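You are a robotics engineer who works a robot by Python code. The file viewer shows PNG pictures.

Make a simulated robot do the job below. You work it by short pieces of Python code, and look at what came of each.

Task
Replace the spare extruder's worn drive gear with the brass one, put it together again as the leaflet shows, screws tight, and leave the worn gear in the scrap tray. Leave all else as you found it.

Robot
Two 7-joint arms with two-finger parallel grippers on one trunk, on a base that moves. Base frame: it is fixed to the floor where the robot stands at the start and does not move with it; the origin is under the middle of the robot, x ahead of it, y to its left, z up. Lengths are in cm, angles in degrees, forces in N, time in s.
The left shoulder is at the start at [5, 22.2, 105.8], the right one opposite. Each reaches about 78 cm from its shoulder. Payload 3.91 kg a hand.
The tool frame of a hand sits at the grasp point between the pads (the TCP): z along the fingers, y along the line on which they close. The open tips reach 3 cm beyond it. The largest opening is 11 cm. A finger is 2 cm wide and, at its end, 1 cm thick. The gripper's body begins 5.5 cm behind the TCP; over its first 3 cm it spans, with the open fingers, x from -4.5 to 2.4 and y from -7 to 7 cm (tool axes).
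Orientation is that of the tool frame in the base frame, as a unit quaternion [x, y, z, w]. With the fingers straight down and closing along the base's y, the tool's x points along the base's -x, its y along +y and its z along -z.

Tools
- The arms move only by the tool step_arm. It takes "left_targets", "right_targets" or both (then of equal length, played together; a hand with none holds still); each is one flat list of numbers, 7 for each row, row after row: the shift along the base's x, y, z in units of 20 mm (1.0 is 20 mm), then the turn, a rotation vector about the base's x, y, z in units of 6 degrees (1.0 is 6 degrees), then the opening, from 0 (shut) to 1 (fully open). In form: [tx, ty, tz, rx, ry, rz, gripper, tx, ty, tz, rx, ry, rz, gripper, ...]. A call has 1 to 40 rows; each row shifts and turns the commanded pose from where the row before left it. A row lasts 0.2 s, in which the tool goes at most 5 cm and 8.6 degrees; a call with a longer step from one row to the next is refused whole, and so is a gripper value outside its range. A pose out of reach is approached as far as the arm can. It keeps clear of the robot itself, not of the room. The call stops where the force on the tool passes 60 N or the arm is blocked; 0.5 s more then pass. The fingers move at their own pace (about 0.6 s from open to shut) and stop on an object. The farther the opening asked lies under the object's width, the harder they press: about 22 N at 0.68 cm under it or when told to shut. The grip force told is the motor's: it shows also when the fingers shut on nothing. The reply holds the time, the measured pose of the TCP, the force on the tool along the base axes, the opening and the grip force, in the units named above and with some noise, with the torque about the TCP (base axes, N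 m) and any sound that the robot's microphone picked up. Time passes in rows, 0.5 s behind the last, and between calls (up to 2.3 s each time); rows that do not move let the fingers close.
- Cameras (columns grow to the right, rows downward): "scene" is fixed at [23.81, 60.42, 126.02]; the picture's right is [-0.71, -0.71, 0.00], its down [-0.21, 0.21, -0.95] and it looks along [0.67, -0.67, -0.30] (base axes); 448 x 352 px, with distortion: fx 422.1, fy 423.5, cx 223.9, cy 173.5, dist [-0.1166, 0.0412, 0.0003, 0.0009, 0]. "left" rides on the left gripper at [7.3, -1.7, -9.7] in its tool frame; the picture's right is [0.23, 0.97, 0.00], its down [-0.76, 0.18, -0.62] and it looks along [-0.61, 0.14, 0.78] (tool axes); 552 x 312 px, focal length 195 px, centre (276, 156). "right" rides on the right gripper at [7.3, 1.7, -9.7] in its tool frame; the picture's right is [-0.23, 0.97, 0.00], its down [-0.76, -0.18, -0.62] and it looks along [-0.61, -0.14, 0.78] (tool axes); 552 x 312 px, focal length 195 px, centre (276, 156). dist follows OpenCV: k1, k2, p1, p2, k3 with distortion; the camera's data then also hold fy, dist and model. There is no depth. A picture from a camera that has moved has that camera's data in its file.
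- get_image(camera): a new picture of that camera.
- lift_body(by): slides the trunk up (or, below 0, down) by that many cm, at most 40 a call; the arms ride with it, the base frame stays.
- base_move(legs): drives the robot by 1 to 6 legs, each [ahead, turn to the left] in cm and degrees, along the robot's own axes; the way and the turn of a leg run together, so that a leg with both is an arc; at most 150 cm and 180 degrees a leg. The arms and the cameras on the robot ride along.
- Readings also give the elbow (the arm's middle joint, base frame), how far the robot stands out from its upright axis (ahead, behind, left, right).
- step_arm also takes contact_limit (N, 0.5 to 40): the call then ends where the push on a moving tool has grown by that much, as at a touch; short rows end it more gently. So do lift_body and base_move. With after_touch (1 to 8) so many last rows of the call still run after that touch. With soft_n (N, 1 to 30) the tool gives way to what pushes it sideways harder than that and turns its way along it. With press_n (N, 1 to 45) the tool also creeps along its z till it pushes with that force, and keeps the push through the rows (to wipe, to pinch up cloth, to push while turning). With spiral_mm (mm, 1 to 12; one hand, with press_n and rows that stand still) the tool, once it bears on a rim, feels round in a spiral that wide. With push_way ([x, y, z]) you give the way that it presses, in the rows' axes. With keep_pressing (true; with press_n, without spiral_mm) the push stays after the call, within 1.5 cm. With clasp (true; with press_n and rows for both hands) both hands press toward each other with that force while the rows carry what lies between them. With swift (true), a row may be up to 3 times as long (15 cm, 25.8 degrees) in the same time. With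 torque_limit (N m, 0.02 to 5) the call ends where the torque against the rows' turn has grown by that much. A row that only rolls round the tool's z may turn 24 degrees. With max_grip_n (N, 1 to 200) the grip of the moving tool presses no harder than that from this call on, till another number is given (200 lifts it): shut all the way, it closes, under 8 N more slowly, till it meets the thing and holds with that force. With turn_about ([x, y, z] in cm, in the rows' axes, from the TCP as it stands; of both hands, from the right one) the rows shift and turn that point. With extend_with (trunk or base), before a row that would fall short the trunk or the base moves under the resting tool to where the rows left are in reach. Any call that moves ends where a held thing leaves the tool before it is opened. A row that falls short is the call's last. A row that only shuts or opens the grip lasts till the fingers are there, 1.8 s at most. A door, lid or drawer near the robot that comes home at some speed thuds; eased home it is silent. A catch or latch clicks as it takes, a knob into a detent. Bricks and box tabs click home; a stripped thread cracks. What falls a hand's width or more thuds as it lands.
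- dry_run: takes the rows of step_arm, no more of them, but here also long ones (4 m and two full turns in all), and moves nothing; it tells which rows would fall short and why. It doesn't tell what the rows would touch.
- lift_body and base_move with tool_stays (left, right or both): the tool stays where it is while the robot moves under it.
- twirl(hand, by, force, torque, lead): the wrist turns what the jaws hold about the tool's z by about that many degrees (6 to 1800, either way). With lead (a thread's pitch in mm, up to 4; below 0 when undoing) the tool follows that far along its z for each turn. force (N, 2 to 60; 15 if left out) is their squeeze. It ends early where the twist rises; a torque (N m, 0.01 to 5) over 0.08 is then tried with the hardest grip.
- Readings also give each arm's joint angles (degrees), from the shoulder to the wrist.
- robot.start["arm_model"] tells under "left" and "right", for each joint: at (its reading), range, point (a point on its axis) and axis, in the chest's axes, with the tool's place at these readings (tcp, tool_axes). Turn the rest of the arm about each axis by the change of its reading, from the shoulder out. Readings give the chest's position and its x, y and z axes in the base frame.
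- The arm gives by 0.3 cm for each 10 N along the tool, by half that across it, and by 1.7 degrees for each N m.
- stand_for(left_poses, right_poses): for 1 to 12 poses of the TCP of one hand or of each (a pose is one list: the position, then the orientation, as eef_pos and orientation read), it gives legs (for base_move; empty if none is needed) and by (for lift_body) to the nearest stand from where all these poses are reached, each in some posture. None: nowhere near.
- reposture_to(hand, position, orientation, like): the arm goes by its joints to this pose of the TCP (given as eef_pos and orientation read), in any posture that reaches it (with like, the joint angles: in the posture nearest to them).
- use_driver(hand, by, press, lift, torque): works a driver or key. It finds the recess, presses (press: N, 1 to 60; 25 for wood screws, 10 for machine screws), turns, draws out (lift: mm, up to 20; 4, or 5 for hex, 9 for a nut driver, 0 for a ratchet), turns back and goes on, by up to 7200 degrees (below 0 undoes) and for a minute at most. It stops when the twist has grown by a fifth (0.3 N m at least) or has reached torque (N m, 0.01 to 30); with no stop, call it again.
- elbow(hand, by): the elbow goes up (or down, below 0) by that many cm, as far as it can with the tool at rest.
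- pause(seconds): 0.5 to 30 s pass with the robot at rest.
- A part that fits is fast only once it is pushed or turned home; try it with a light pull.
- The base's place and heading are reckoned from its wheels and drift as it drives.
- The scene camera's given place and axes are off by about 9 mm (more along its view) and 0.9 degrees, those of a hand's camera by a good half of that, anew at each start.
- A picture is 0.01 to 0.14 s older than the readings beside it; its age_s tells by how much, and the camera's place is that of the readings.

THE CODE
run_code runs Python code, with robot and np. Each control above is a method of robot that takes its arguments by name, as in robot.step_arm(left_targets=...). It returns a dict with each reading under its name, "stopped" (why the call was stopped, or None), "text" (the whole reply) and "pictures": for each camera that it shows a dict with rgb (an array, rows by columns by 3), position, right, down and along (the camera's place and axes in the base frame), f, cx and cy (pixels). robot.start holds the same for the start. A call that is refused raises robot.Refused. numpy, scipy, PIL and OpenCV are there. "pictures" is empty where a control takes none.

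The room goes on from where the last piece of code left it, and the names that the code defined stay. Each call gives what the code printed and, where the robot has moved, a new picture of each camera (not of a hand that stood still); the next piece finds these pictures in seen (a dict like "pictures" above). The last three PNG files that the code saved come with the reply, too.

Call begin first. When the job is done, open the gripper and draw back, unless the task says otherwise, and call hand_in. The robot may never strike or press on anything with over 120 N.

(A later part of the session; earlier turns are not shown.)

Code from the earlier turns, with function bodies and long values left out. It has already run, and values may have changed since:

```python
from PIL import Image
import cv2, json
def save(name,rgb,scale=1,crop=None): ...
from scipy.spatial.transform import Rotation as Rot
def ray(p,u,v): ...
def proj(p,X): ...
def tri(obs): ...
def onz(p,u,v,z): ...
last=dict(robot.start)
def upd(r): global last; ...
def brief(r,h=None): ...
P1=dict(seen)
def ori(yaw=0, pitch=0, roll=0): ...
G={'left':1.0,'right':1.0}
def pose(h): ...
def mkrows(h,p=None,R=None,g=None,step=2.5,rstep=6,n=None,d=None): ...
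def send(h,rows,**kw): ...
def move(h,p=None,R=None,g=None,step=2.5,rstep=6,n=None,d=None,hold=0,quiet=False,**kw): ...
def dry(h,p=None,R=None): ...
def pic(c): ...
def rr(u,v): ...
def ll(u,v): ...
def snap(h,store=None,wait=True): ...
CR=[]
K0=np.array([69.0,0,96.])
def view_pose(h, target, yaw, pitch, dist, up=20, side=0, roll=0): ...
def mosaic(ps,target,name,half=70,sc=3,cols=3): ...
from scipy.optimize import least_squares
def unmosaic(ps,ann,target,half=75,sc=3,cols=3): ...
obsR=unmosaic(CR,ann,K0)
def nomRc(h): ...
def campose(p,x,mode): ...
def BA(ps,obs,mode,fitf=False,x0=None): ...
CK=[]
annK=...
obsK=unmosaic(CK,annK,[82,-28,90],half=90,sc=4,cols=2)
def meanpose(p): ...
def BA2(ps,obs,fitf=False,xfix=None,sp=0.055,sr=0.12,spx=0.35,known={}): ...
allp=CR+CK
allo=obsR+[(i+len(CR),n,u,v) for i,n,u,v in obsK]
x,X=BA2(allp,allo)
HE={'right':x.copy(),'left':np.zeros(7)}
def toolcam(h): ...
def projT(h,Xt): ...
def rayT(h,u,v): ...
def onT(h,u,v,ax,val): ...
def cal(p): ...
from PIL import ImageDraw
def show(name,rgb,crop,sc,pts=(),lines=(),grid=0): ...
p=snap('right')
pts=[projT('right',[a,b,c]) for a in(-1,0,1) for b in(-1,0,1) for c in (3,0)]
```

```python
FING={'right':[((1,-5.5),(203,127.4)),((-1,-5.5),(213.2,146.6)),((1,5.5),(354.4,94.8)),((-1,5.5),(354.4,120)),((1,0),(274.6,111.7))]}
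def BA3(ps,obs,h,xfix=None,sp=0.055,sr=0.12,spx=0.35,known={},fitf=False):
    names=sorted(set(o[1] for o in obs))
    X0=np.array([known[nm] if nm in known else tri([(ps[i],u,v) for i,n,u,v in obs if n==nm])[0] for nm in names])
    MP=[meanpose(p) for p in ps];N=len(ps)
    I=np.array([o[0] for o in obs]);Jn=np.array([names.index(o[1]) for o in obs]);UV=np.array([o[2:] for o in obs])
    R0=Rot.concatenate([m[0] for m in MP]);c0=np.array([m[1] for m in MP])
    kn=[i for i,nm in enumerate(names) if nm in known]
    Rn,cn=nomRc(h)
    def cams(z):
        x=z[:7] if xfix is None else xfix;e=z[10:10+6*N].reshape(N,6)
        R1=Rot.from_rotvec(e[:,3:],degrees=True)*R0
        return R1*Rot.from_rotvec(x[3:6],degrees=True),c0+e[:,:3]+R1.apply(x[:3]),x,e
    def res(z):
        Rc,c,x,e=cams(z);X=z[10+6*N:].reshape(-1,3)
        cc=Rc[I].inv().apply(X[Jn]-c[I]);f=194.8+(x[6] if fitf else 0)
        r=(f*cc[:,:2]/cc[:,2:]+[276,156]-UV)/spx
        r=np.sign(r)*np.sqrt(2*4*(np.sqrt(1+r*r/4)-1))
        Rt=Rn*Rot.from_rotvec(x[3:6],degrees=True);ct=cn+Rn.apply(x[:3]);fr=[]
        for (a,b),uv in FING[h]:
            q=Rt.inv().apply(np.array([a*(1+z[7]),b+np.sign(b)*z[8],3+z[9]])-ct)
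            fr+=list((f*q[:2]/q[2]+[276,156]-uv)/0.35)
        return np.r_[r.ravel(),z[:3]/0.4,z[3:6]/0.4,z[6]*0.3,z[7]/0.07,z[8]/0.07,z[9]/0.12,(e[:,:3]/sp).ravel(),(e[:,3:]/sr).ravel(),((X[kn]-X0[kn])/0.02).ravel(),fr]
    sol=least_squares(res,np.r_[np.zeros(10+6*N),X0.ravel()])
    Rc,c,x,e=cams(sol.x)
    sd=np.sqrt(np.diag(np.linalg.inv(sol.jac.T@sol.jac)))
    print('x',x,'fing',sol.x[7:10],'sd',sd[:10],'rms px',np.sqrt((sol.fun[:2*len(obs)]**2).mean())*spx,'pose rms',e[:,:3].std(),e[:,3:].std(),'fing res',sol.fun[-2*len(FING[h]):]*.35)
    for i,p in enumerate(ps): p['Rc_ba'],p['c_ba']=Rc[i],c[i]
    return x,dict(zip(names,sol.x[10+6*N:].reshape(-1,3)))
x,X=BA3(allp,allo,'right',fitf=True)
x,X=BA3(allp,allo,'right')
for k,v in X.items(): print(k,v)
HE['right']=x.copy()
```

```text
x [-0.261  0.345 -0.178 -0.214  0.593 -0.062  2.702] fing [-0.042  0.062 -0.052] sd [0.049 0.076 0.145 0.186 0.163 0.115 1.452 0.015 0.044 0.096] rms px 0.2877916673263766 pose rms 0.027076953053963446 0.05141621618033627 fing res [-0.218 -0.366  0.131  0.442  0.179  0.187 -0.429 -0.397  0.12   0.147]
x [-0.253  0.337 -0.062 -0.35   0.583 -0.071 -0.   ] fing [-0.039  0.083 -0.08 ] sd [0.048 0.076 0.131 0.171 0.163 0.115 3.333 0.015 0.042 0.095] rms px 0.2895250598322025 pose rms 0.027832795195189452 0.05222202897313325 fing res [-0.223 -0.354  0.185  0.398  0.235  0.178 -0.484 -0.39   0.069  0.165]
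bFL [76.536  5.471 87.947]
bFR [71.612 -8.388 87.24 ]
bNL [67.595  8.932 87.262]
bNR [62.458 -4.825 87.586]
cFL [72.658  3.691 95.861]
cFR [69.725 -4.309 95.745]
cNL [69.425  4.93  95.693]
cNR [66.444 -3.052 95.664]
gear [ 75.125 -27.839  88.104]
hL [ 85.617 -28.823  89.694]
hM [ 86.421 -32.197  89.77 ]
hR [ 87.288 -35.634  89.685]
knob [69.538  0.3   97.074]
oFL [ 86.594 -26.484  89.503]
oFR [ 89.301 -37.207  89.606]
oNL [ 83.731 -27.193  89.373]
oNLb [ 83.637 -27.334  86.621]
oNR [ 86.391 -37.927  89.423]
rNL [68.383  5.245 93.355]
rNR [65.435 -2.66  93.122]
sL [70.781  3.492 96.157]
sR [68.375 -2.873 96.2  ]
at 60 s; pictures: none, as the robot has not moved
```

```python
XE=dict(X)
move('right',[64,-8,108],ori(0,25),g=1)
p,R=view_pose('right',[69.5,0.3,94.3],0,55,18,22,0);print(p)
dry('right',p,R)
```

```text
right: p=[63.55, -8.24, 107.91] q=[0.001, 0.977, 0.001, 0.216] F=[-0.3, -0.6, -0.6] M=[0.02, -0.01, -0.01] w=11.0 g=0.1 J=[103.7, 37.4, -89.1, 123.7, -100.2, 96.8, -78.9] | t 61.9 | stopped: None
[ 64.635  -0.207 100.518]
every row is in reach
at 62 s; pictures: scene, right
```

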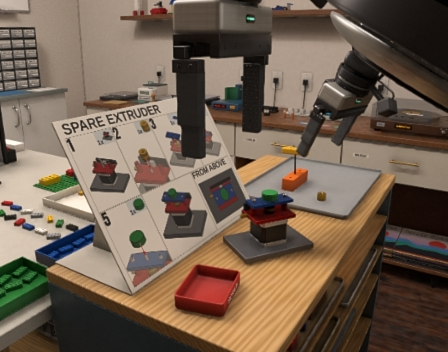

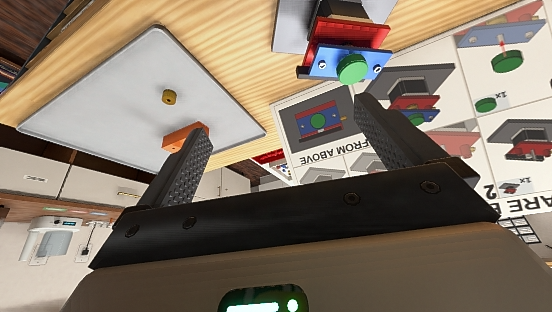

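```python
CS=[]
r=move('right',[64,-0.5,100.5],ori(0,55),hold=1,contact_limit=8);snap('right',CS)
r=move('right',[62,0,97.8],ori(-8,66),hold=1,contact_limit=8);snap('right',CS)
for i,p in enumerate(CS):
    u,v=np.round(proj(cal(p),[69.5,0.3,94.3])).astype(int)
    im=Image.fromarray(p['rgb']).crop((u-75,v-60,u+75,v+45)).resize((1350,945),Image.BICUBIC).rotate(180)
    im=Image.fromarray((255*(np.array(im)/255.)**0.65).astype(np.uint8));im.save('ab'[i]+'.png');print(u,v)
```

```text
right: p=[64.41, -0.54, 100.53] q=[0.003, 0.888, 0.001, 0.461] F=[-0.5, -0.1, -0.6] M=[0.0, 0.01, -0.02] w=11.0 g=0.0 J=[100.7, 12.7, -112.9, 120.9, -135.8, 100.4, -51.9] | t 66.7 | stopped: None
right: p=[61.77, -0.03, 97.84] q=[0.056, 0.836, -0.04, 0.544] F=[0.3, 0.2, 0.4] M=[-0.04, 0.01, -0.02] w=11.0 g=0.1 J=[102.4, -5.0, -125.0, 115.2, -130.4, 108.7, -31.5] | t 69.2 | stopped: None
282 73
290 91
at 70 s; pictures: scene, right, a.png, b.png
```

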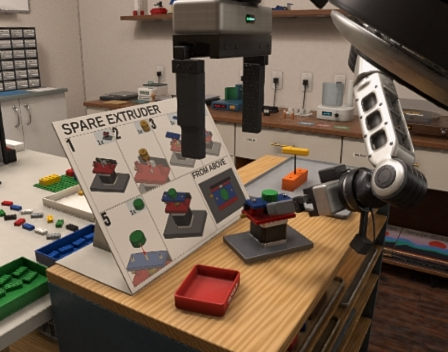

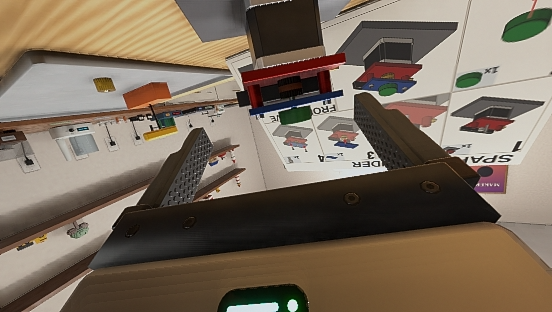

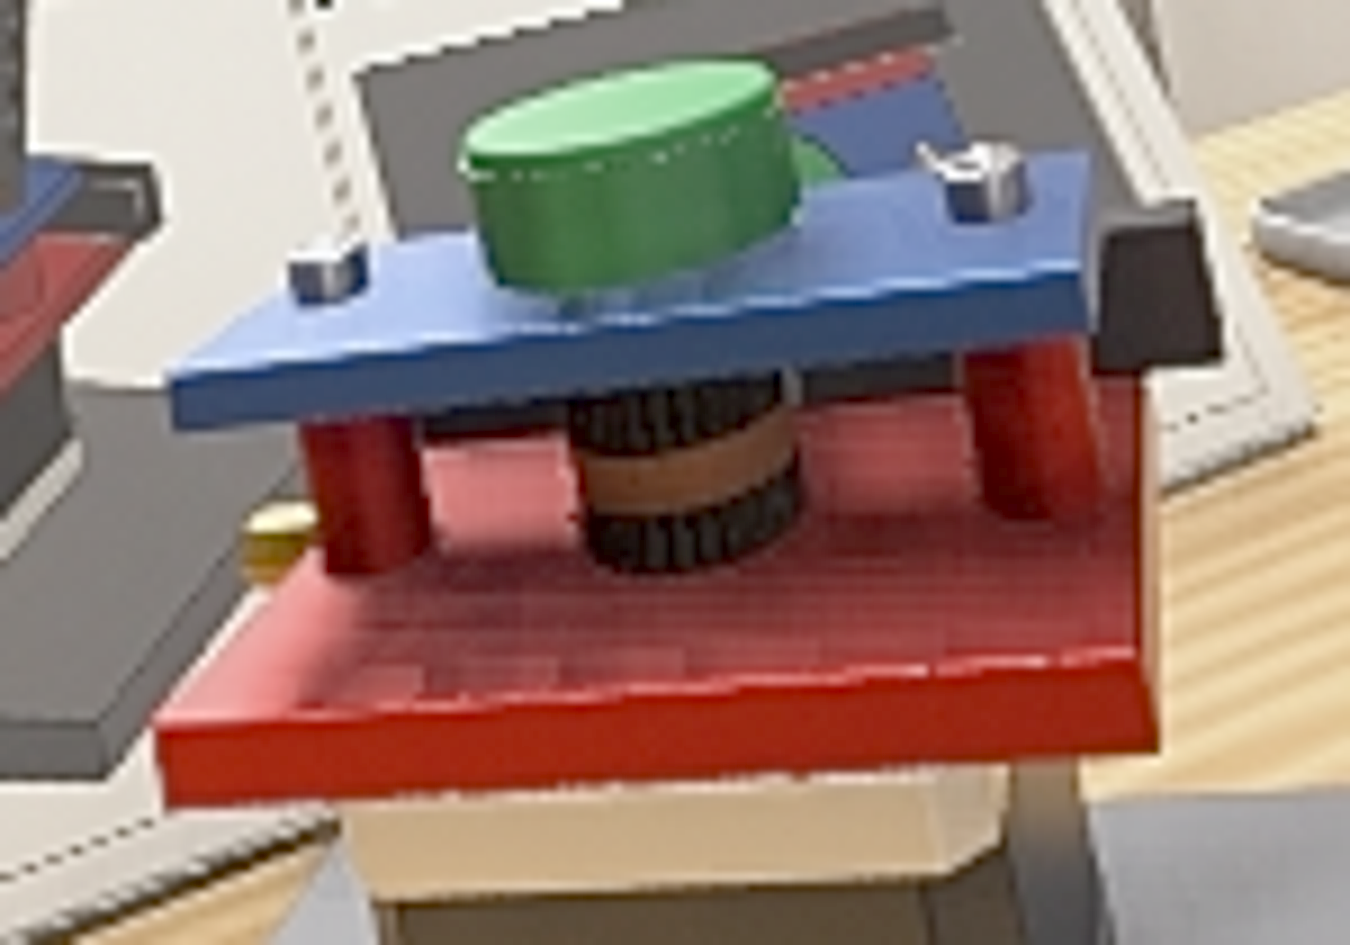

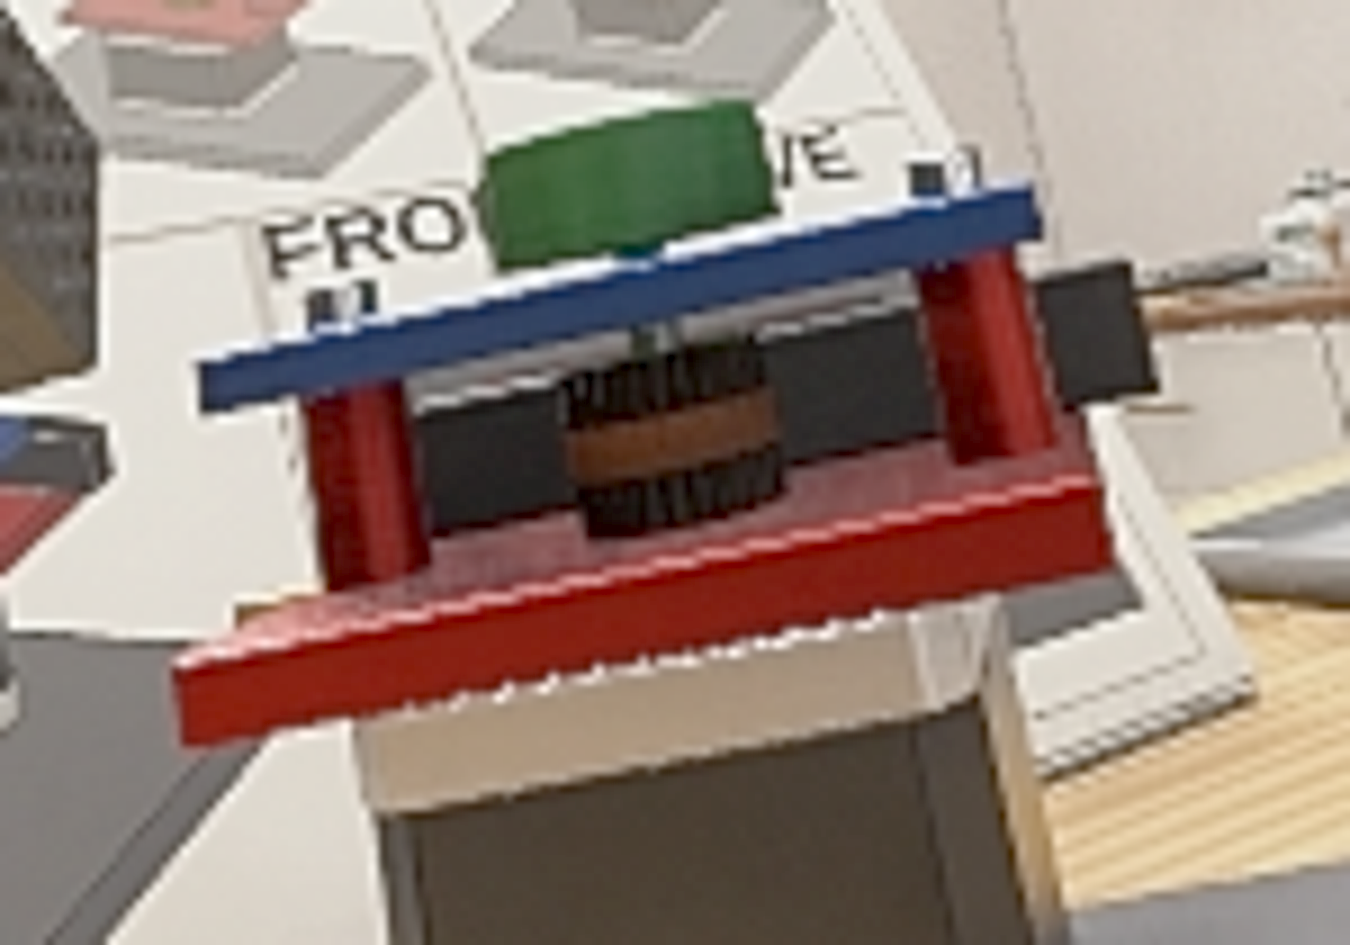

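```python
annS=[((282,73),dict(cNR=(1079,264),cNL=(168,377),cFR=(1092,154),sR=(985,158),sL=(327,255),knob=(620,107),rNR=(1140,652),rNL=(153,724))),
((290,91),dict(cNR=(1030,187),cNL=(198,364),rNR=(1093,478),rNL=(173,668)))]
for i,((u,v),a) in enumerate(annS):
    for n,(A,B) in a.items(): allo.append((len(allp)+i,n,u-75+(1350-A)/9,v-60+(945-B)/9))
allp=allp+CS
x,XE=BA3(allp,allo,'right');HE['right']=x.copy()
for k,v in XE.items(): print(k,v)
move('right',[60,-6,106],ori(-10,35))
move('right',[64,-27,110],ori(-15,0))
CL=[]
for yaw,pitch,dist,up,side in [(-22,20,22,22,0),(-22,0,19,22,0),(-60,0,20,22,0),(20,0,20,22,0),(-10,35,20,25,0)]:
    p,R=view_pose('left',K0,yaw,pitch,dist,up,side);print(p)
    r=move('left',p,R,hold=1)
    if r['stopped']: break
    snap('left',CL)
mosaic(CL,K0,'a.png',half=75)
```

```text
x [-0.246  0.327  0.026 -0.268  0.552 -0.044  0.   ] fing [-0.044  0.061 -0.048] sd [0.044 0.07  0.124 0.159 0.149 0.11  3.333 0.015 0.042 0.084] rms px 0.3023111962095905 pose rms 0.02624523223090307 0.052979895921212085 fing res [-0.207 -0.295  0.203  0.459  0.233  0.122 -0.454 -0.433  0.068  0.171]
bFL [76.526  5.459 87.9  ]
bFR [71.58  -8.352 87.265]
bNL [67.601  8.922 87.23 ]
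bNR [62.462 -4.792 87.606]
cFL [72.643  3.678 95.853]
cFR [69.723 -4.29  95.704]
cNL [69.42   4.908 95.702]
cNR [66.442 -3.024 95.712]
gear [ 75.134 -27.835  88.06 ]
hL [ 85.612 -28.824  89.636]
hM [ 86.412 -32.194  89.712]
hR [ 87.277 -35.627  89.625]
knob [69.514  0.312 97.142]
oFL [ 86.59  -26.489  89.444]
oFR [ 89.285 -37.199  89.546]
oNL [ 83.729 -27.195  89.319]
oNLb [ 83.633 -27.336  86.567]
oNR [ 86.377 -37.917  89.368]
rNL [68.425  5.266 93.145]
rNR [65.437 -2.63  93.171]
sL [70.773  3.481 96.154]
sR [68.364 -2.851 96.228]
right: p=[60.09, -5.97, 105.84] q=[0.084, 0.951, -0.025, 0.295] F=[0.2, 0.5, 1.2] M=[-0.04, -0.03, 0.0] w=11.0 g=0.0 J=[116.5, 23.0, -105.5, 127.8, -100.6, 93.2, -51.3] | t 71.4 | stopped: None
right: p=[64.31, -27.01, 110.15] q=[0.13, 0.991, 0.0, 0.003] F=[1.0, -0.1, 0.7] M=[-0.02, 0.02, 0.0] w=11.0 g=0.0 J=[121.0, 71.2, -102.3, 117.3, -73.8, 100.4, -102.3] | t 73.6 | stopped: None
[ 66.52    1.264 107.106]
left: p=[66.68, 1.1, 107.12] q=[0.187, 0.967, -0.033, 0.171] F=[0.1, -0.5, -0.3] M=[-0.03, 0.0, 0.0] w=11.0 g=0.0 J=[105.6, 14.2, -95.2, 93.8, -88.5, 72.7, -137.2] | t 77.0 | stopped: None
[ 71.043  -0.35  104.51 ]
left: p=[71.12, -0.21, 104.68] q=[0.192, 0.981, 0.002, 0.0] F=[0.2, -0.4, -0.6] M=[-0.01, -0.07, 0.02] w=11.0 g=0.0 J=[100.8, -6.0, -96.8, 54.7, -76.8, 90.0, -158.1] | t 78.8 | stopped: None
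[ 70.199  -1.326 105.468]
left: p=[70.72, -0.52, 104.99] q=[0.327, 0.945, 0.0, 0.0] F=[0.6, 0.1, -1.1] M=[-0.01, 0.01, 0.02] w=11.0 g=0.0 J=[96.2, -5.9, -86.2, 55.5, -86.7, 96.1, -172.5] | t 80.5 | stopped: None
[ 70.514   0.95  105.468]
left: p=[70.43, 0.8, 105.37] q=[-0.174, 0.985, 0.0, 0.0] F=[0.3, 0.4, -0.2] M=[-0.02, 0.0, -0.01] w=11.0 g=0.1 J=[97.0, -3.1, -86.9, 58.3, -85.6, 96.0, -114.4] | t 83.3 | stopped: None
[ 65.807   1.177 105.546]
left: p=[65.83, 1.26, 105.61] q=[0.084, 0.95, -0.024, 0.3] F=[0.5, 0.1, 0.3] M=[-0.01, -0.01, 0.01] w=11.0 g=0.1 J=[96.6, 18.2, -90.8, 108.7, -116.1, 75.0, -111.3] | t 85.8 | stopped: None
at 86 s; pictures: scene, right, left, a.png
```

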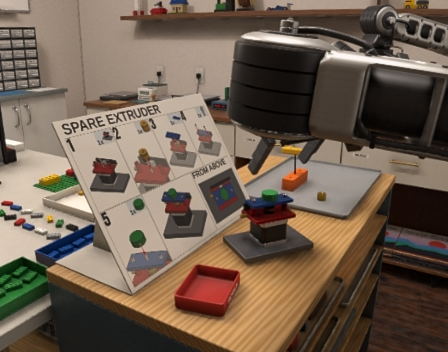

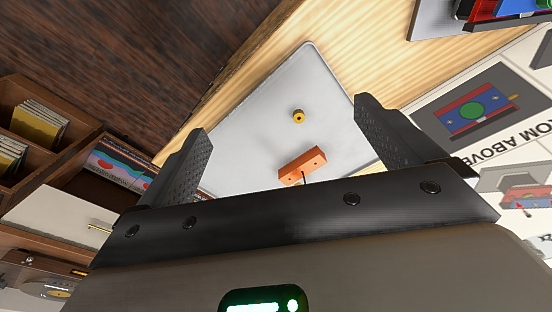

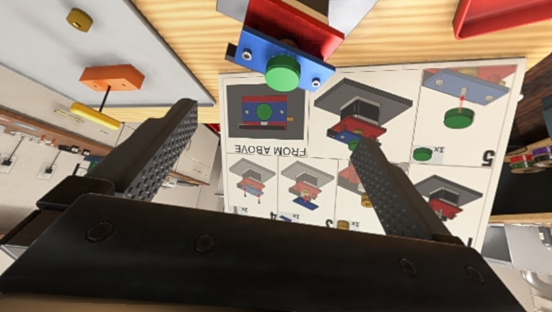

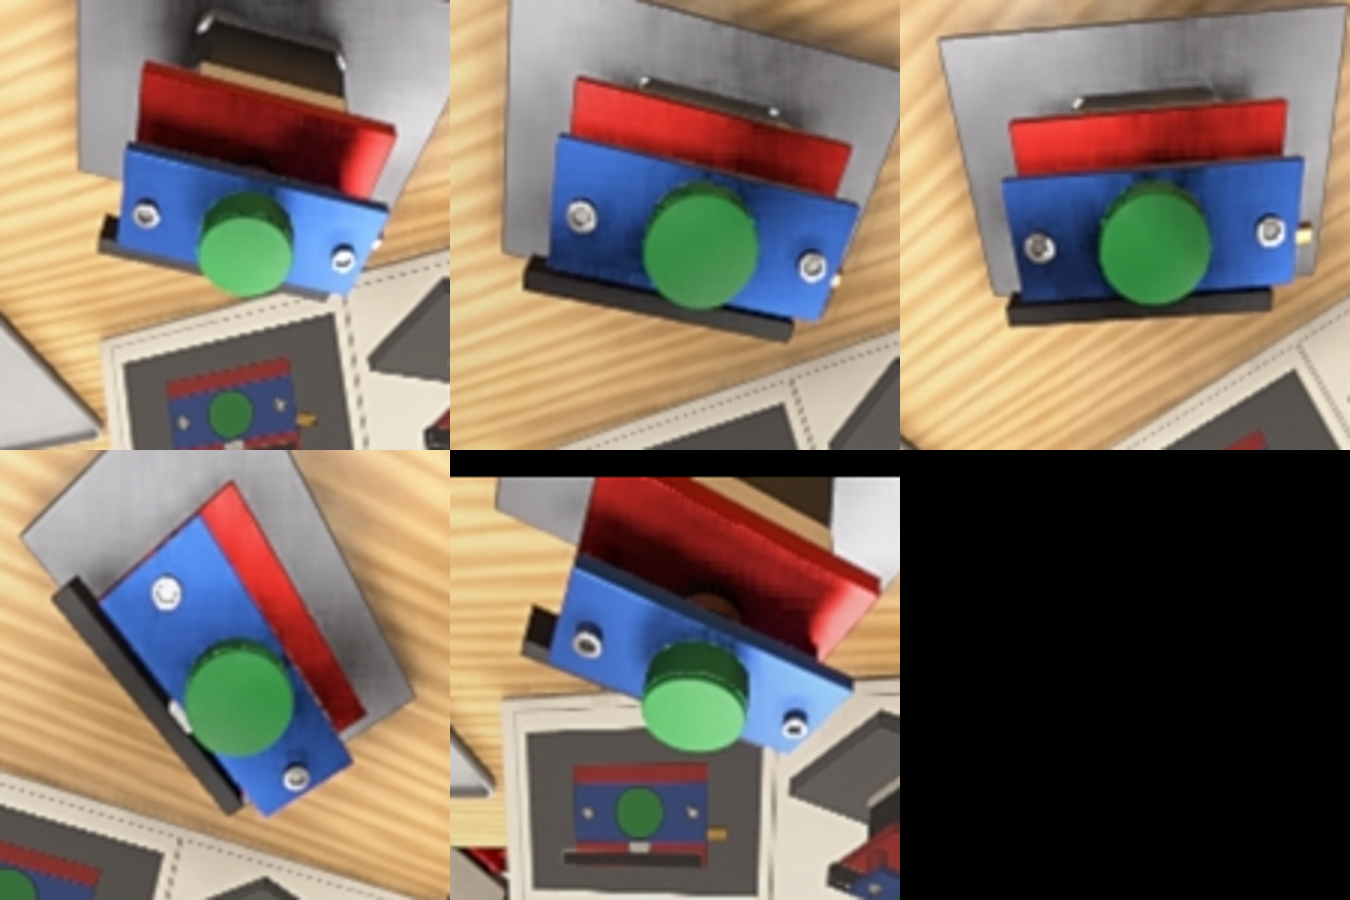

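```python
annL=[dict(cNR=(127,147),cNL=(388,211),cFL=(349,296),cFR=(119,245),sR=(146,215),sL=(343,260),knob=(245,256),rNR=(144,69),rNL=(396,134)),
dict(cNR=(558,136),cNL=(858,205),cFL=(820,320),cFR=(549,257),sR=(581,217),sL=(813,268),knob=(700,252),rNR=(577,79),rNL=(851,147)),
dict(cNR=(1003,180),cNL=(1303,159),cFL=(1294,283),cFR=(1021,302),sR=(1039,248),sL=(1271,231),knob=(1154,247),rNR=(1010,122),rNL=(1286,102),bNR=(939,39),bNL=(1347,5)),
dict(cNR=(199,516),cNL=(353,763),cFL=(266,817),cFR=(101,602),sR=(166,594),sL=(296,777),knob=(238,703),rNR=(232,482),rNL=(365,715),bNL=(415,696),bFR=(21,536)),
dict(cNR=(577,566),cNL=(853,689),cFL=(788,753),cFR=(551,662),sR=(587,645),sL=(795,727),knob=(694,713),rNL=(880,592))]
obsL=unmosaic(CL,annL,K0)
show('a.png',CL[2]['rgb'],(150,80,420,200),5)
show('b.png',CL[3]['rgb'],(150,80,420,200),5)
```

```text
at 86 s; pictures: a.png, b.png
```

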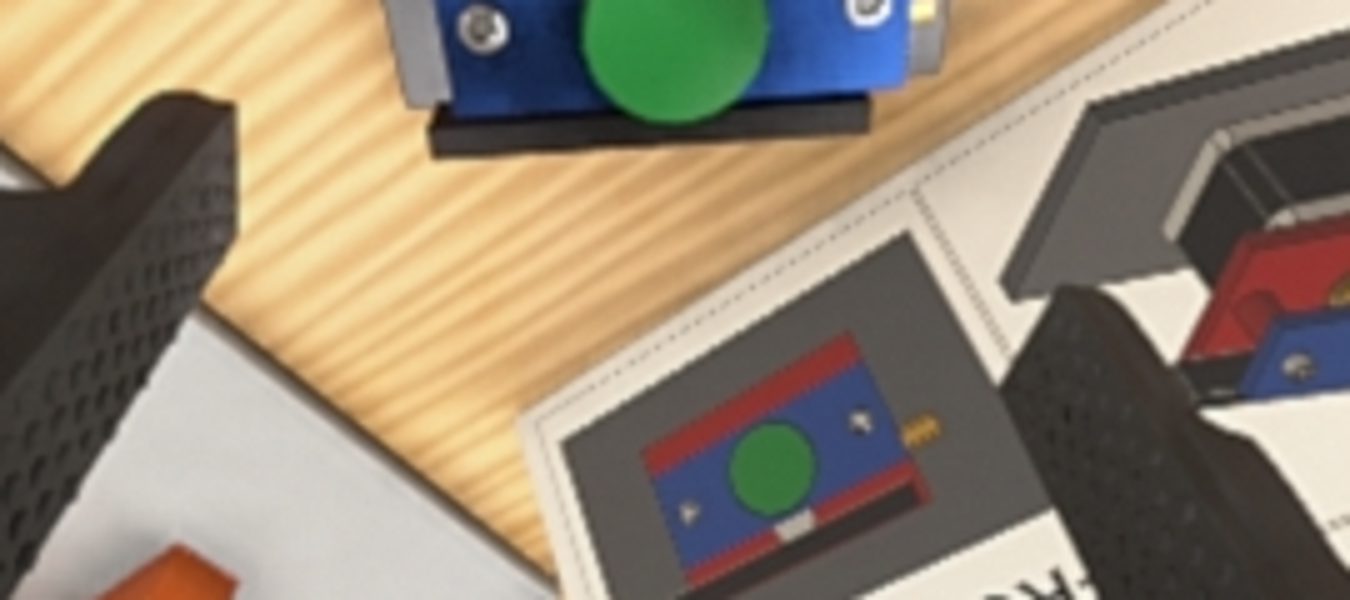

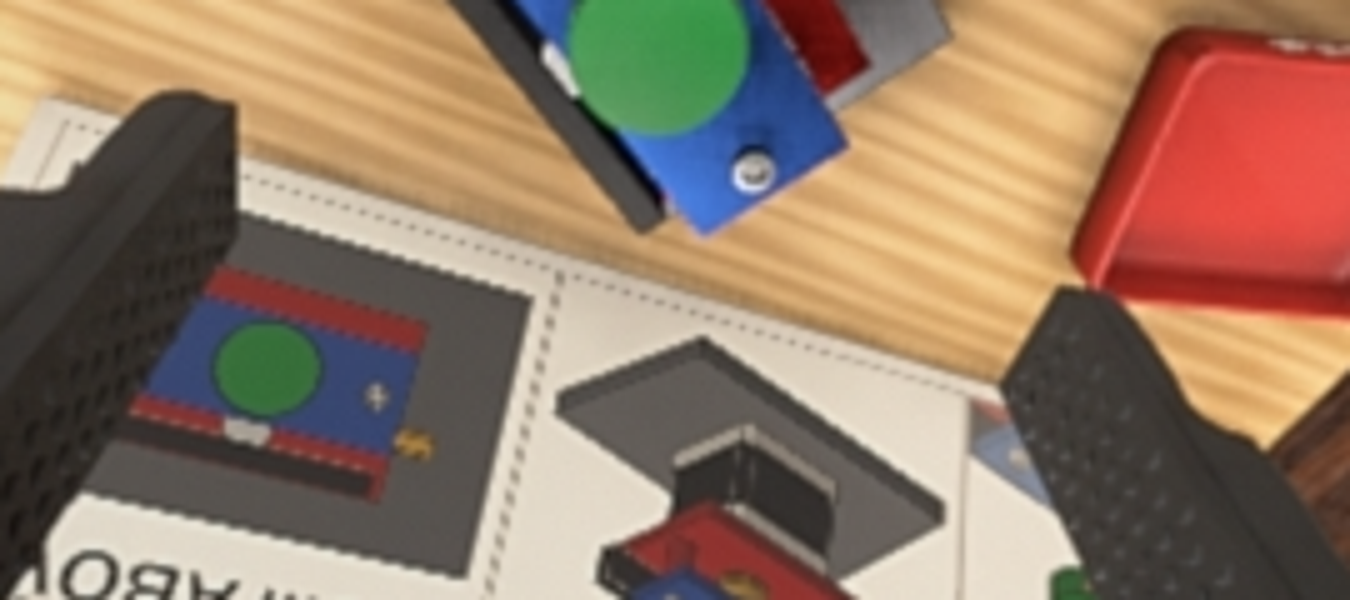

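```python
FING['left']=[((1,-5.5),(150+236/5,80+104/5)),((-1,-5.5),(150+239/5,80+235/5)),((1,5.5),(150+1060/5,80+286/5)),((-1,5.5),(150+1001/5,80+383/5))]
cnt={}
for o in obsL: cnt[o[1]]=cnt.get(o[1],0)+1
oL=[o for o in obsL if cnt[o[1]]>1]
x,XL=BA3(CL,oL,'left')
for k,v in XL.items(): print(k,v,v-XE[k])
x2,XL2=BA3(CL,obsL,'left',known=XE)
HE['left']=(x+x2)/2
```

```text
x [-0.353 -0.305  1.151  0.15  -0.053 -0.295 -0.   ] fing [-0.074  0.086 -0.107] sd [0.075 0.1   0.162 0.3   0.269 0.121 3.333 0.016 0.057 0.108] rms px 0.2896912065133273 pose rms 0.021019368132392018 0.03147908582761359 fing res [ 0.129  0.343 -0.093 -0.288  0.18  -0.414 -0.244  0.306]
bNL [67.581  8.841 87.552] [-0.02  -0.082  0.321]
cFL [72.741  3.733 95.813] [ 0.098  0.055 -0.04 ]
cFR [69.613 -4.261 95.915] [-0.11   0.029  0.212]
cNL [69.412  4.901 95.742] [-0.008 -0.007  0.04 ]
cNR [66.412 -3.028 95.69 ] [-0.03  -0.004 -0.022]
knob [69.501  0.301 97.202] [-0.013 -0.011  0.06 ]
rNL [68.463  5.282 92.997] [ 0.038  0.016 -0.148]
rNR [65.421 -2.631 93.099] [-0.016 -0.    -0.072]
sL [70.771  3.493 96.249] [-0.002  0.011  0.095]
sR [68.366 -2.873 96.272] [ 0.002 -0.022  0.044]
x [-0.379 -0.314  1.274  0.287  0.055 -0.31   0.   ] fing [-0.081  0.054 -0.061] sd [0.041 0.047 0.047 0.148 0.14  0.081 3.333 0.014 0.028 0.057] rms px 0.33063449699407277 pose rms 0.02336141694481017 0.03996167988260872 fing res [ 0.16   0.273 -0.125 -0.338  0.177 -0.335 -0.238  0.379]
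at 86 s; pictures: none, as the robot has not moved
```

```python
C0=np.array([69.54,0.31]);YAW=-20.7
def fused(p):
    Rc,c=meanpose(p);Rn,cn=nomRc(p['hand']);R=Rc*Rn.inv();return c-R.apply(cn),R
def goto(h,p,R,g=None,tol=0.08,it=2,**kw):
    r=move(h,p,R,g=g,quiet=True,**kw)
    if r['stopped']: brief(r,h);return None
    for i in range(it+1):
        q=snap(h);t,Rf=fused(q);e=np.array(p)-t;er=(R*Rf.inv()).as_rotvec(degrees=True)
        if (np.linalg.norm(e)<tol and np.linalg.norm(er)<0.3) or i==it: break
        if np.linalg.norm(e)>1.5: print('far off');break
        r=send(h,[list(e/2)+list(er/6)+[G[h]]])
    print(h,'at',t,'err',e,er,'F',last.get(h+'_mean force'),'J',last[h+'_joint angles'])
    return q
def rel(h,d=(0,0,0),rv=(0,0,0),n=1,g=None,hold=0,**kw):
    gg=G[h] if g is None else g
    rows=[list(np.array(d,float)/n/2)+list(np.array(rv,float)/n/6)+[gg] for _ in range(n)]+[[0]*6+[gg]]*hold
    return send(h,rows,**kw)
def F(h,t=0.6,pr=True):
    r=upd(robot.pause(seconds=t));f=np.array(r[h+'_mean force'])
    if pr: print(h,'p',r[h+'_eef_pos'],'meanF',f,'M',r[h+'_moment'],'w',r[h+'_width'],'g',r[h+'_grip_force'])
    return f
def extra(r):
    keys=('time_s','left_','right_','trunk','robot x','stands','chest')
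    for l in r['text'].split('\n'):
        if not l.startswith(keys): print('  >>',l)
move('left',[56,26,110],ori(10,0),quiet=True)
move('right',[68,-5,106],ori(-60,0),g=4.6/11,quiet=True)
q=goto('right',[*C0,101.5],ori(-60,0))
def circ(c,r,n=40): return [np.array([c[0]+r*np.cos(a),c[1]+r*np.sin(a),c[2]]) for a in np.linspace(0,2*np.pi,n)]
qc=cal(q)
show('a.png',q['rgb'],(190,40,360,180),7,[proj(qc,XE[k]) for k in XE],[[proj(qc,w) for w in circ([*C0,97.15],1.5)]]);
```

```text
right at [ 69.602   0.557 101.443] err [-0.062 -0.247  0.057] [ 0.13  -0.226  0.382] F [-0.1, 0.26, 0.0] J [104.9, 17.8, -107.2, 81.6, -73.6, 80.3, -43.2]
at 95 s; pictures: scene, right, left, a.png
```

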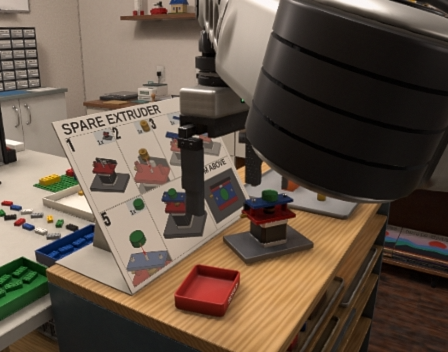

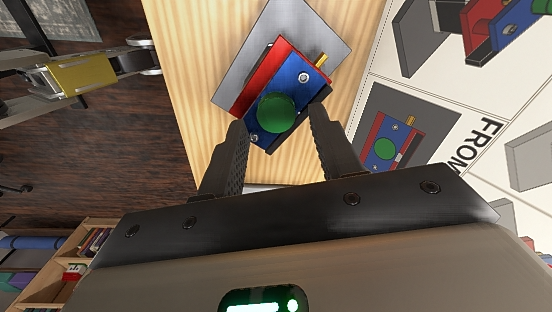

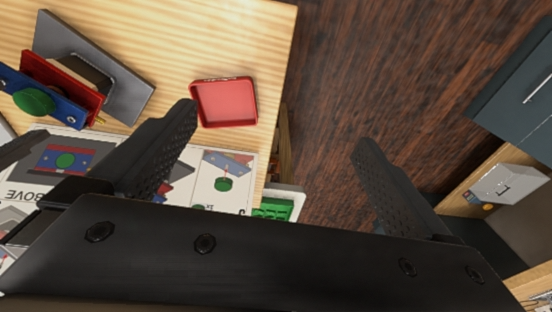

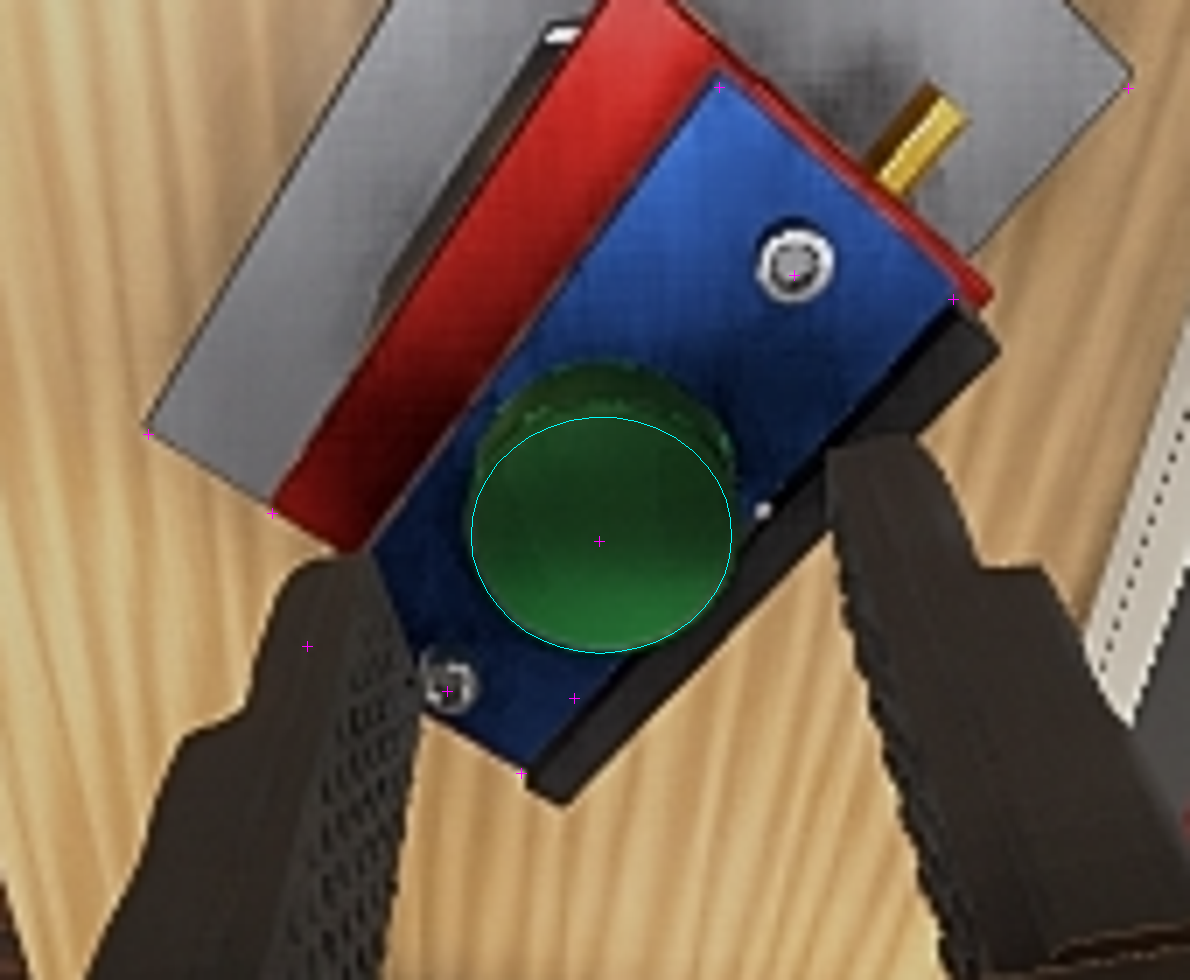

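```python
from scipy import ndimage as ndi
def EW(u,v,z,C=None,yaw=None):
    C=C0 if C is None else C;a=np.radians(YAW if yaw is None else yaw)
    return np.array([C[0]-np.sin(a)*u+np.cos(a)*v,C[1]+np.cos(a)*u+np.sin(a)*v,z])
def toE(X):
    a=np.radians(YAW);d=np.array(X[:2])-C0
    return np.array([-np.sin(a)*d[0]+np.cos(a)*d[1],np.cos(a)*d[0]+np.sin(a)*d[1],X[2]])
for k in XE:
    if k[0] in 'bcrs': print(k,toE(XE[k]))
def shift(a,b,box):
    A=cv2.cvtColor(a['rgb'],cv2.COLOR_RGB2GRAY).astype(np.float32);B=cv2.cvtColor(b['rgb'],cv2.COLOR_RGB2GRAY).astype(np.float32)
    x0,y0,x1,y1=box
    W=np.array([[1,0,x0],[0,1,y0]],np.float32)
    cc,W=cv2.findTransformECC(A[y0:y1,x0:x1],B,W,cv2.MOTION_TRANSLATION,(3,100,1e-5),None,3)
    return W[:,2]-[x0,y0]
q0=snap('right');Pt=XE['sL']
seq=[(0,0,0),(0,0,0),(0,-.1,0),(0,-.1,0),(0,-.1,0),(0,.1,0),(0,0,0)]
for d in seq:
    r=rel('right',d);q=snap('right')
    print(d,r['right_eef_pos'],q['tcp'],'fused',fused(q)[0],'pred',proj(cal(q),Pt)-proj(cal(q0),Pt),'seen',shift(q0,q,(290,55,318,90)))
```

```text
bFL [ 7.286  4.715 87.9  ]
bFR [-7.382  4.97  87.265]
bNL [ 7.371 -4.858 87.23 ]
bNR [-7.275 -4.817 87.606]
cFL [ 4.247  1.712 95.853]
cFR [-4.238  1.797 95.704]
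cNL [ 4.259 -1.737 95.702]
cNR [-4.214 -1.72  95.712]
rNL [ 4.242 -2.794 93.145]
rNR [-4.201 -2.799 93.171]
sL [ 3.402  0.032 96.154]
sR [-3.373  0.018 96.228]
(0, 0, 0) [69.67, 0.57, 101.44] [ 69.67   0.57 101.44] fused [ 69.601   0.547 101.448] pred [ 0.029 -0.063] seen [-0.079 -0.068]
(0, 0, 0) [69.67, 0.57, 101.44] [ 69.67   0.57 101.44] fused [ 69.602   0.552 101.448] pred [-0.005 -0.   ] seen [-0.086 -0.016]
(0, -0.1, 0) [69.64, 0.36, 101.31] [ 69.64   0.37 101.29] fused [ 69.598   0.354 101.311] pred [ 1.262 -1.971] seen [ 0.849 -1.563]
(0, -0.1, 0) [69.69, 0.21, 101.27] [ 69.7    0.21 101.29] fused [ 69.615   0.143 101.268] pred [ 2.288 -4.69 ] seen [ 1.669 -3.583]
(0, -0.1, 0) [69.69, 0.06, 101.35] [ 69.7    0.05 101.36] fused [ 69.649   0.01  101.3  ] pred [ 2.413 -6.777] seen [ 2.235 -5.431]
(0, 0.1, 0) [69.56, 0.19, 101.31] [ 69.53   0.22 101.31] fused [ 69.543   0.251 101.3  ] pred [ 2.518 -3.059] seen [ 1.861 -2.317]
(0, 0, 0) [69.54, 0.22, 101.31] [ 69.54   0.22 101.31] fused [ 69.554   0.246 101.3  ] pred [ 2.408 -3.169] seen [ 1.894 -2.416]
at 102 s; pictures: scene
```

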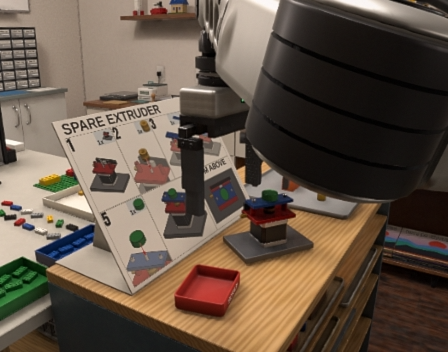

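```python
r=rel('right',(0,0.03,-2.2),n=4,contact_limit=5);brief(r,'right');extra(r)
F('right')
r=rel('right',g=0,hold=5,max_grip_n=20);brief(r,'right');extra(r)
F('right')
q=snap('right');qc=cal(q);print(fused(q)[0])
show('a.png',q['rgb'],(190,40,360,180),7,[proj(qc,XE[k]) for k in XE],[[proj(qc,w) for w in circ([*C0,97.15],1.57)]]);
```

```text
right: p=[69.66, 0.25, 99.18] q=[0.503, 0.864, -0.002, -0.001] F=[-0.4, -0.4, -0.2] M=[0.02, -0.01, -0.02] w=4.63 g=0.1 J=[102.7, 18.1, -108.2, 82.3, -75.6, 78.1, -42.8] | t 103.4 | stopped: None
  >> right joints allow a turn about the tool's z of: [230.0, -130.0]
right p [69.65, 0.26, 99.19] meanF [-0.1   0.07  0.07] M [-0.03, 0.03, 0.01] w 4.63 g 0.1
right: p=[69.68, 0.27, 99.2] q=[0.502, 0.865, -0.002, -0.002] F=[-0.7, 0.5, 0.1] M=[0.04, 0.0, 0.01] w=3.11 g=22.0 J=[102.7, 18.1, -108.2, 82.3, -75.6, 78.1, -42.9] | t 105.5 | stopped: None
  >> right joints allow a turn about the tool's z of: [230.0, -130.0]
right p [69.68, 0.27, 99.19] meanF [ 0.29  0.11 -0.06] M [0.05, 0.0, 0.02] w 3.11 g 21.9
[69.686  0.252 99.113]
at 107 s; pictures: scene, right, a.png
```

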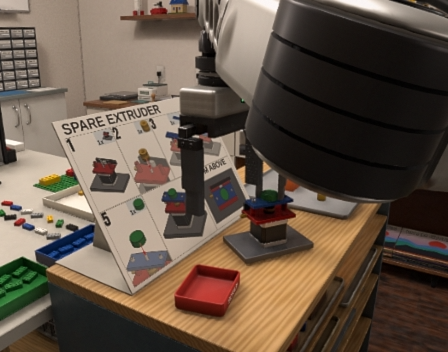

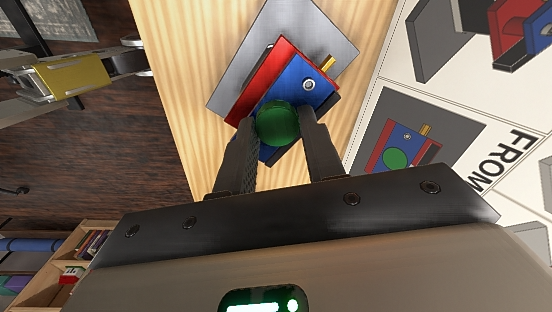

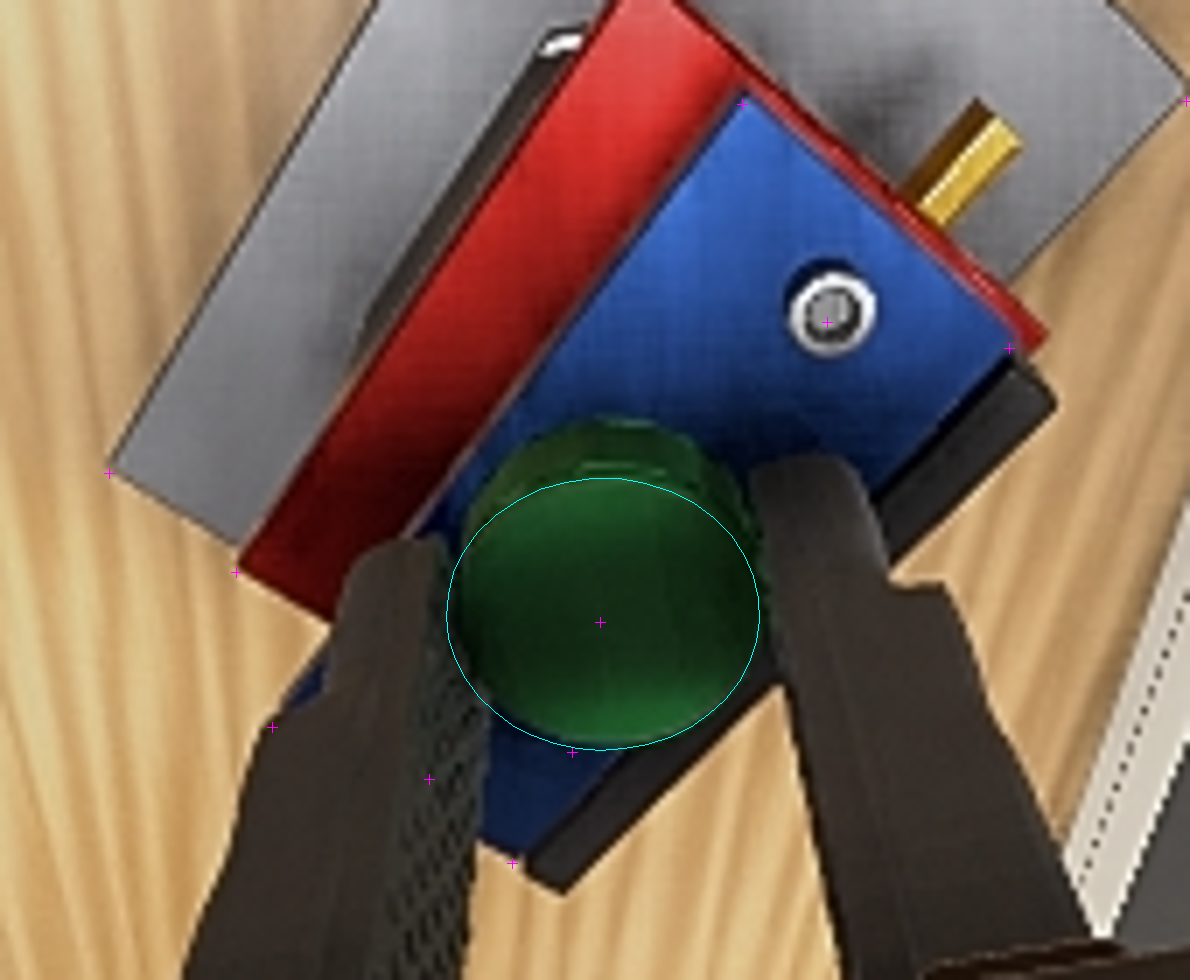

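```python
qKnob=q
for i in range(4):
    r=rel('right',(0,0,0.15),hold=2);extra(r);print(r['stopped'],r['right_eef_pos'],r.get('right_mean force'),r['right_width'])
    if r['stopped'] or abs(r['right_force'][2])>12: break
q=snap('right');qc=cal(q)
show('a.png',q['rgb'],(190,40,360,180),7,[proj(qc,XE[k]) for k in XE],[[proj(qc,w) for w in circ([*C0,97.15],1.57)]]);
```

```text
>> right joints allow a turn about the tool's z of: [230.0, -130.0]
None [69.68, 0.27, 99.2] [-0.02, 0.39, -4.68] 3.1
  >> right joints allow a turn about the tool's z of: [230.0, -130.0]
  >> heard: pop
None [69.65, 0.18, 99.53] [-0.26, 0.4, -2.42] 3.11
  >> right joints allow a turn about the tool's z of: [230.0, -130.0]
None [69.72, 0.28, 99.59] [0.12, 0.33, -0.33] 3.11
  >> right joints allow a turn about the tool's z of: [230.0, -130.0]
None [69.72, 0.05, 99.65] [0.04, -0.27, 0.02] 3.11
at 110 s; pictures: scene, right, a.png
```

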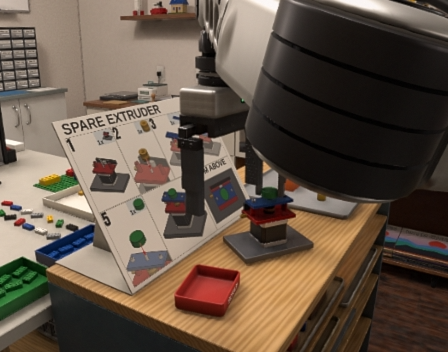

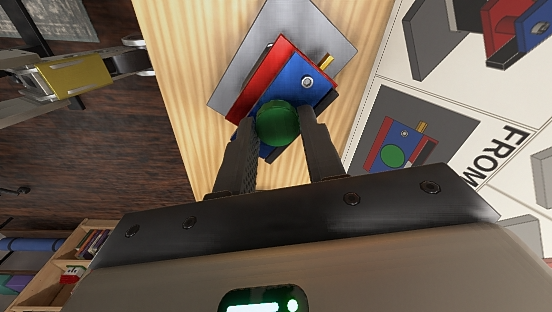

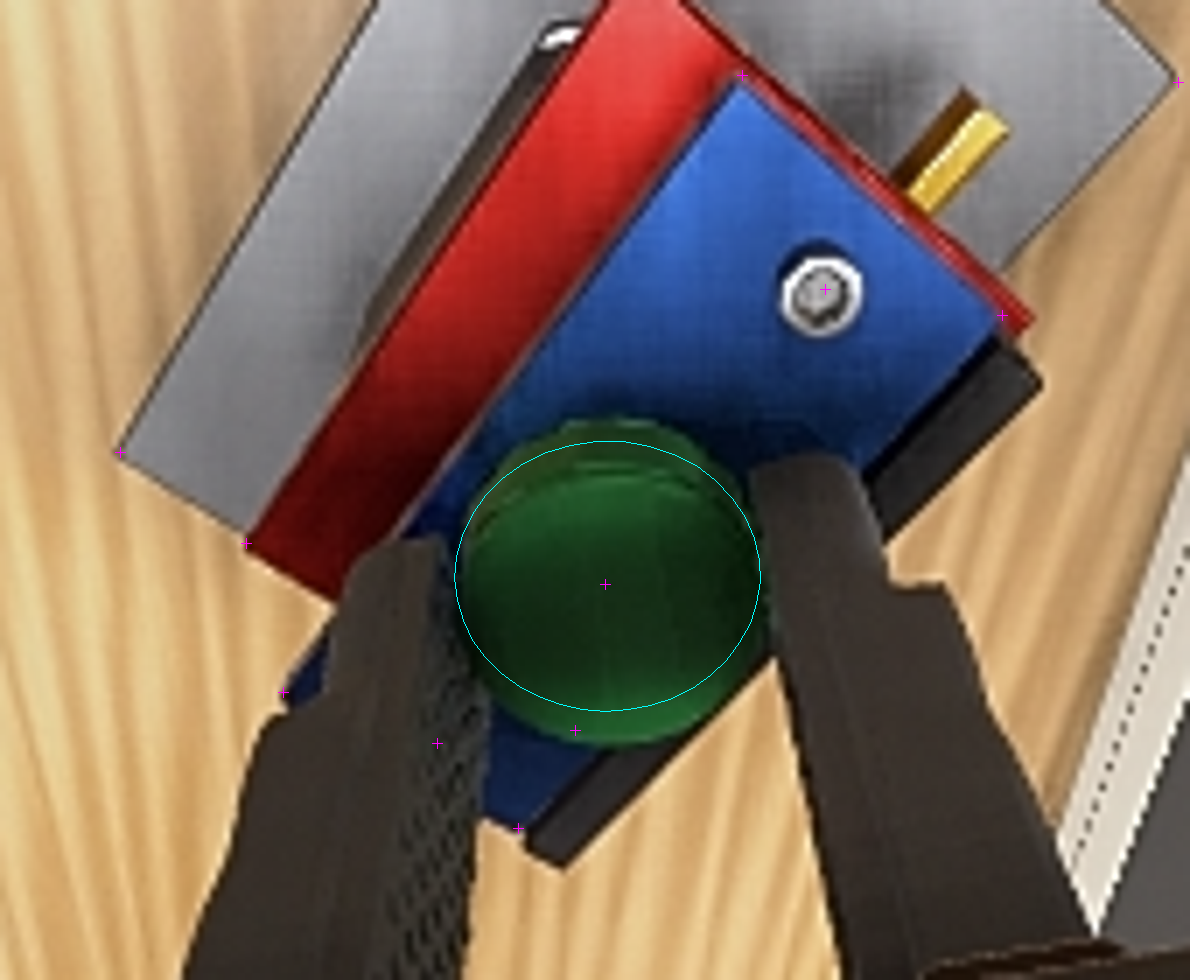

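```python
r=rel('right',(0,0,1.5),n=3,contact_limit=6);brief(r,'right')
r=rel('right',(0,0,4),n=3);brief(r,'right')
q=snap('right');qc=cal(q)
show('a.png',q['rgb'],(190,20,360,160),7,[proj(qc,XE[k]) for k in XE]);
pp=dict(P1['right']);
for uv in [(228,84),(257,170),(87,112)]: print(onz(pp,*uv,86.6))
```

```text
right: p=[69.8, 0.28, 101.28] q=[0.502, 0.865, -0.001, -0.001] F=[0.0, -0.7, -0.4] M=[-0.06, -0.01, 0.0] w=3.11 g=21.5 J=[104.5, 18.2, -106.9, 81.8, -74.2, 80.4, -43.3] | t 111.1 | stopped: None
right: p=[69.75, 0.4, 105.18] q=[0.504, 0.864, -0.003, -0.001] F=[0.0, 0.8, -0.9] M=[0.01, 0.04, -0.03] w=3.11 g=22.7 J=[107.8, 18.2, -104.5, 80.5, -71.6, 84.7, -44.1] | t 112.1 | stopped: None
[ 64.214 -21.852  86.6  ]
[ 92.271 -15.026  86.6  ]
[ 73.643 -60.144  86.6  ]
at 113 s; pictures: scene, right, a.png
```

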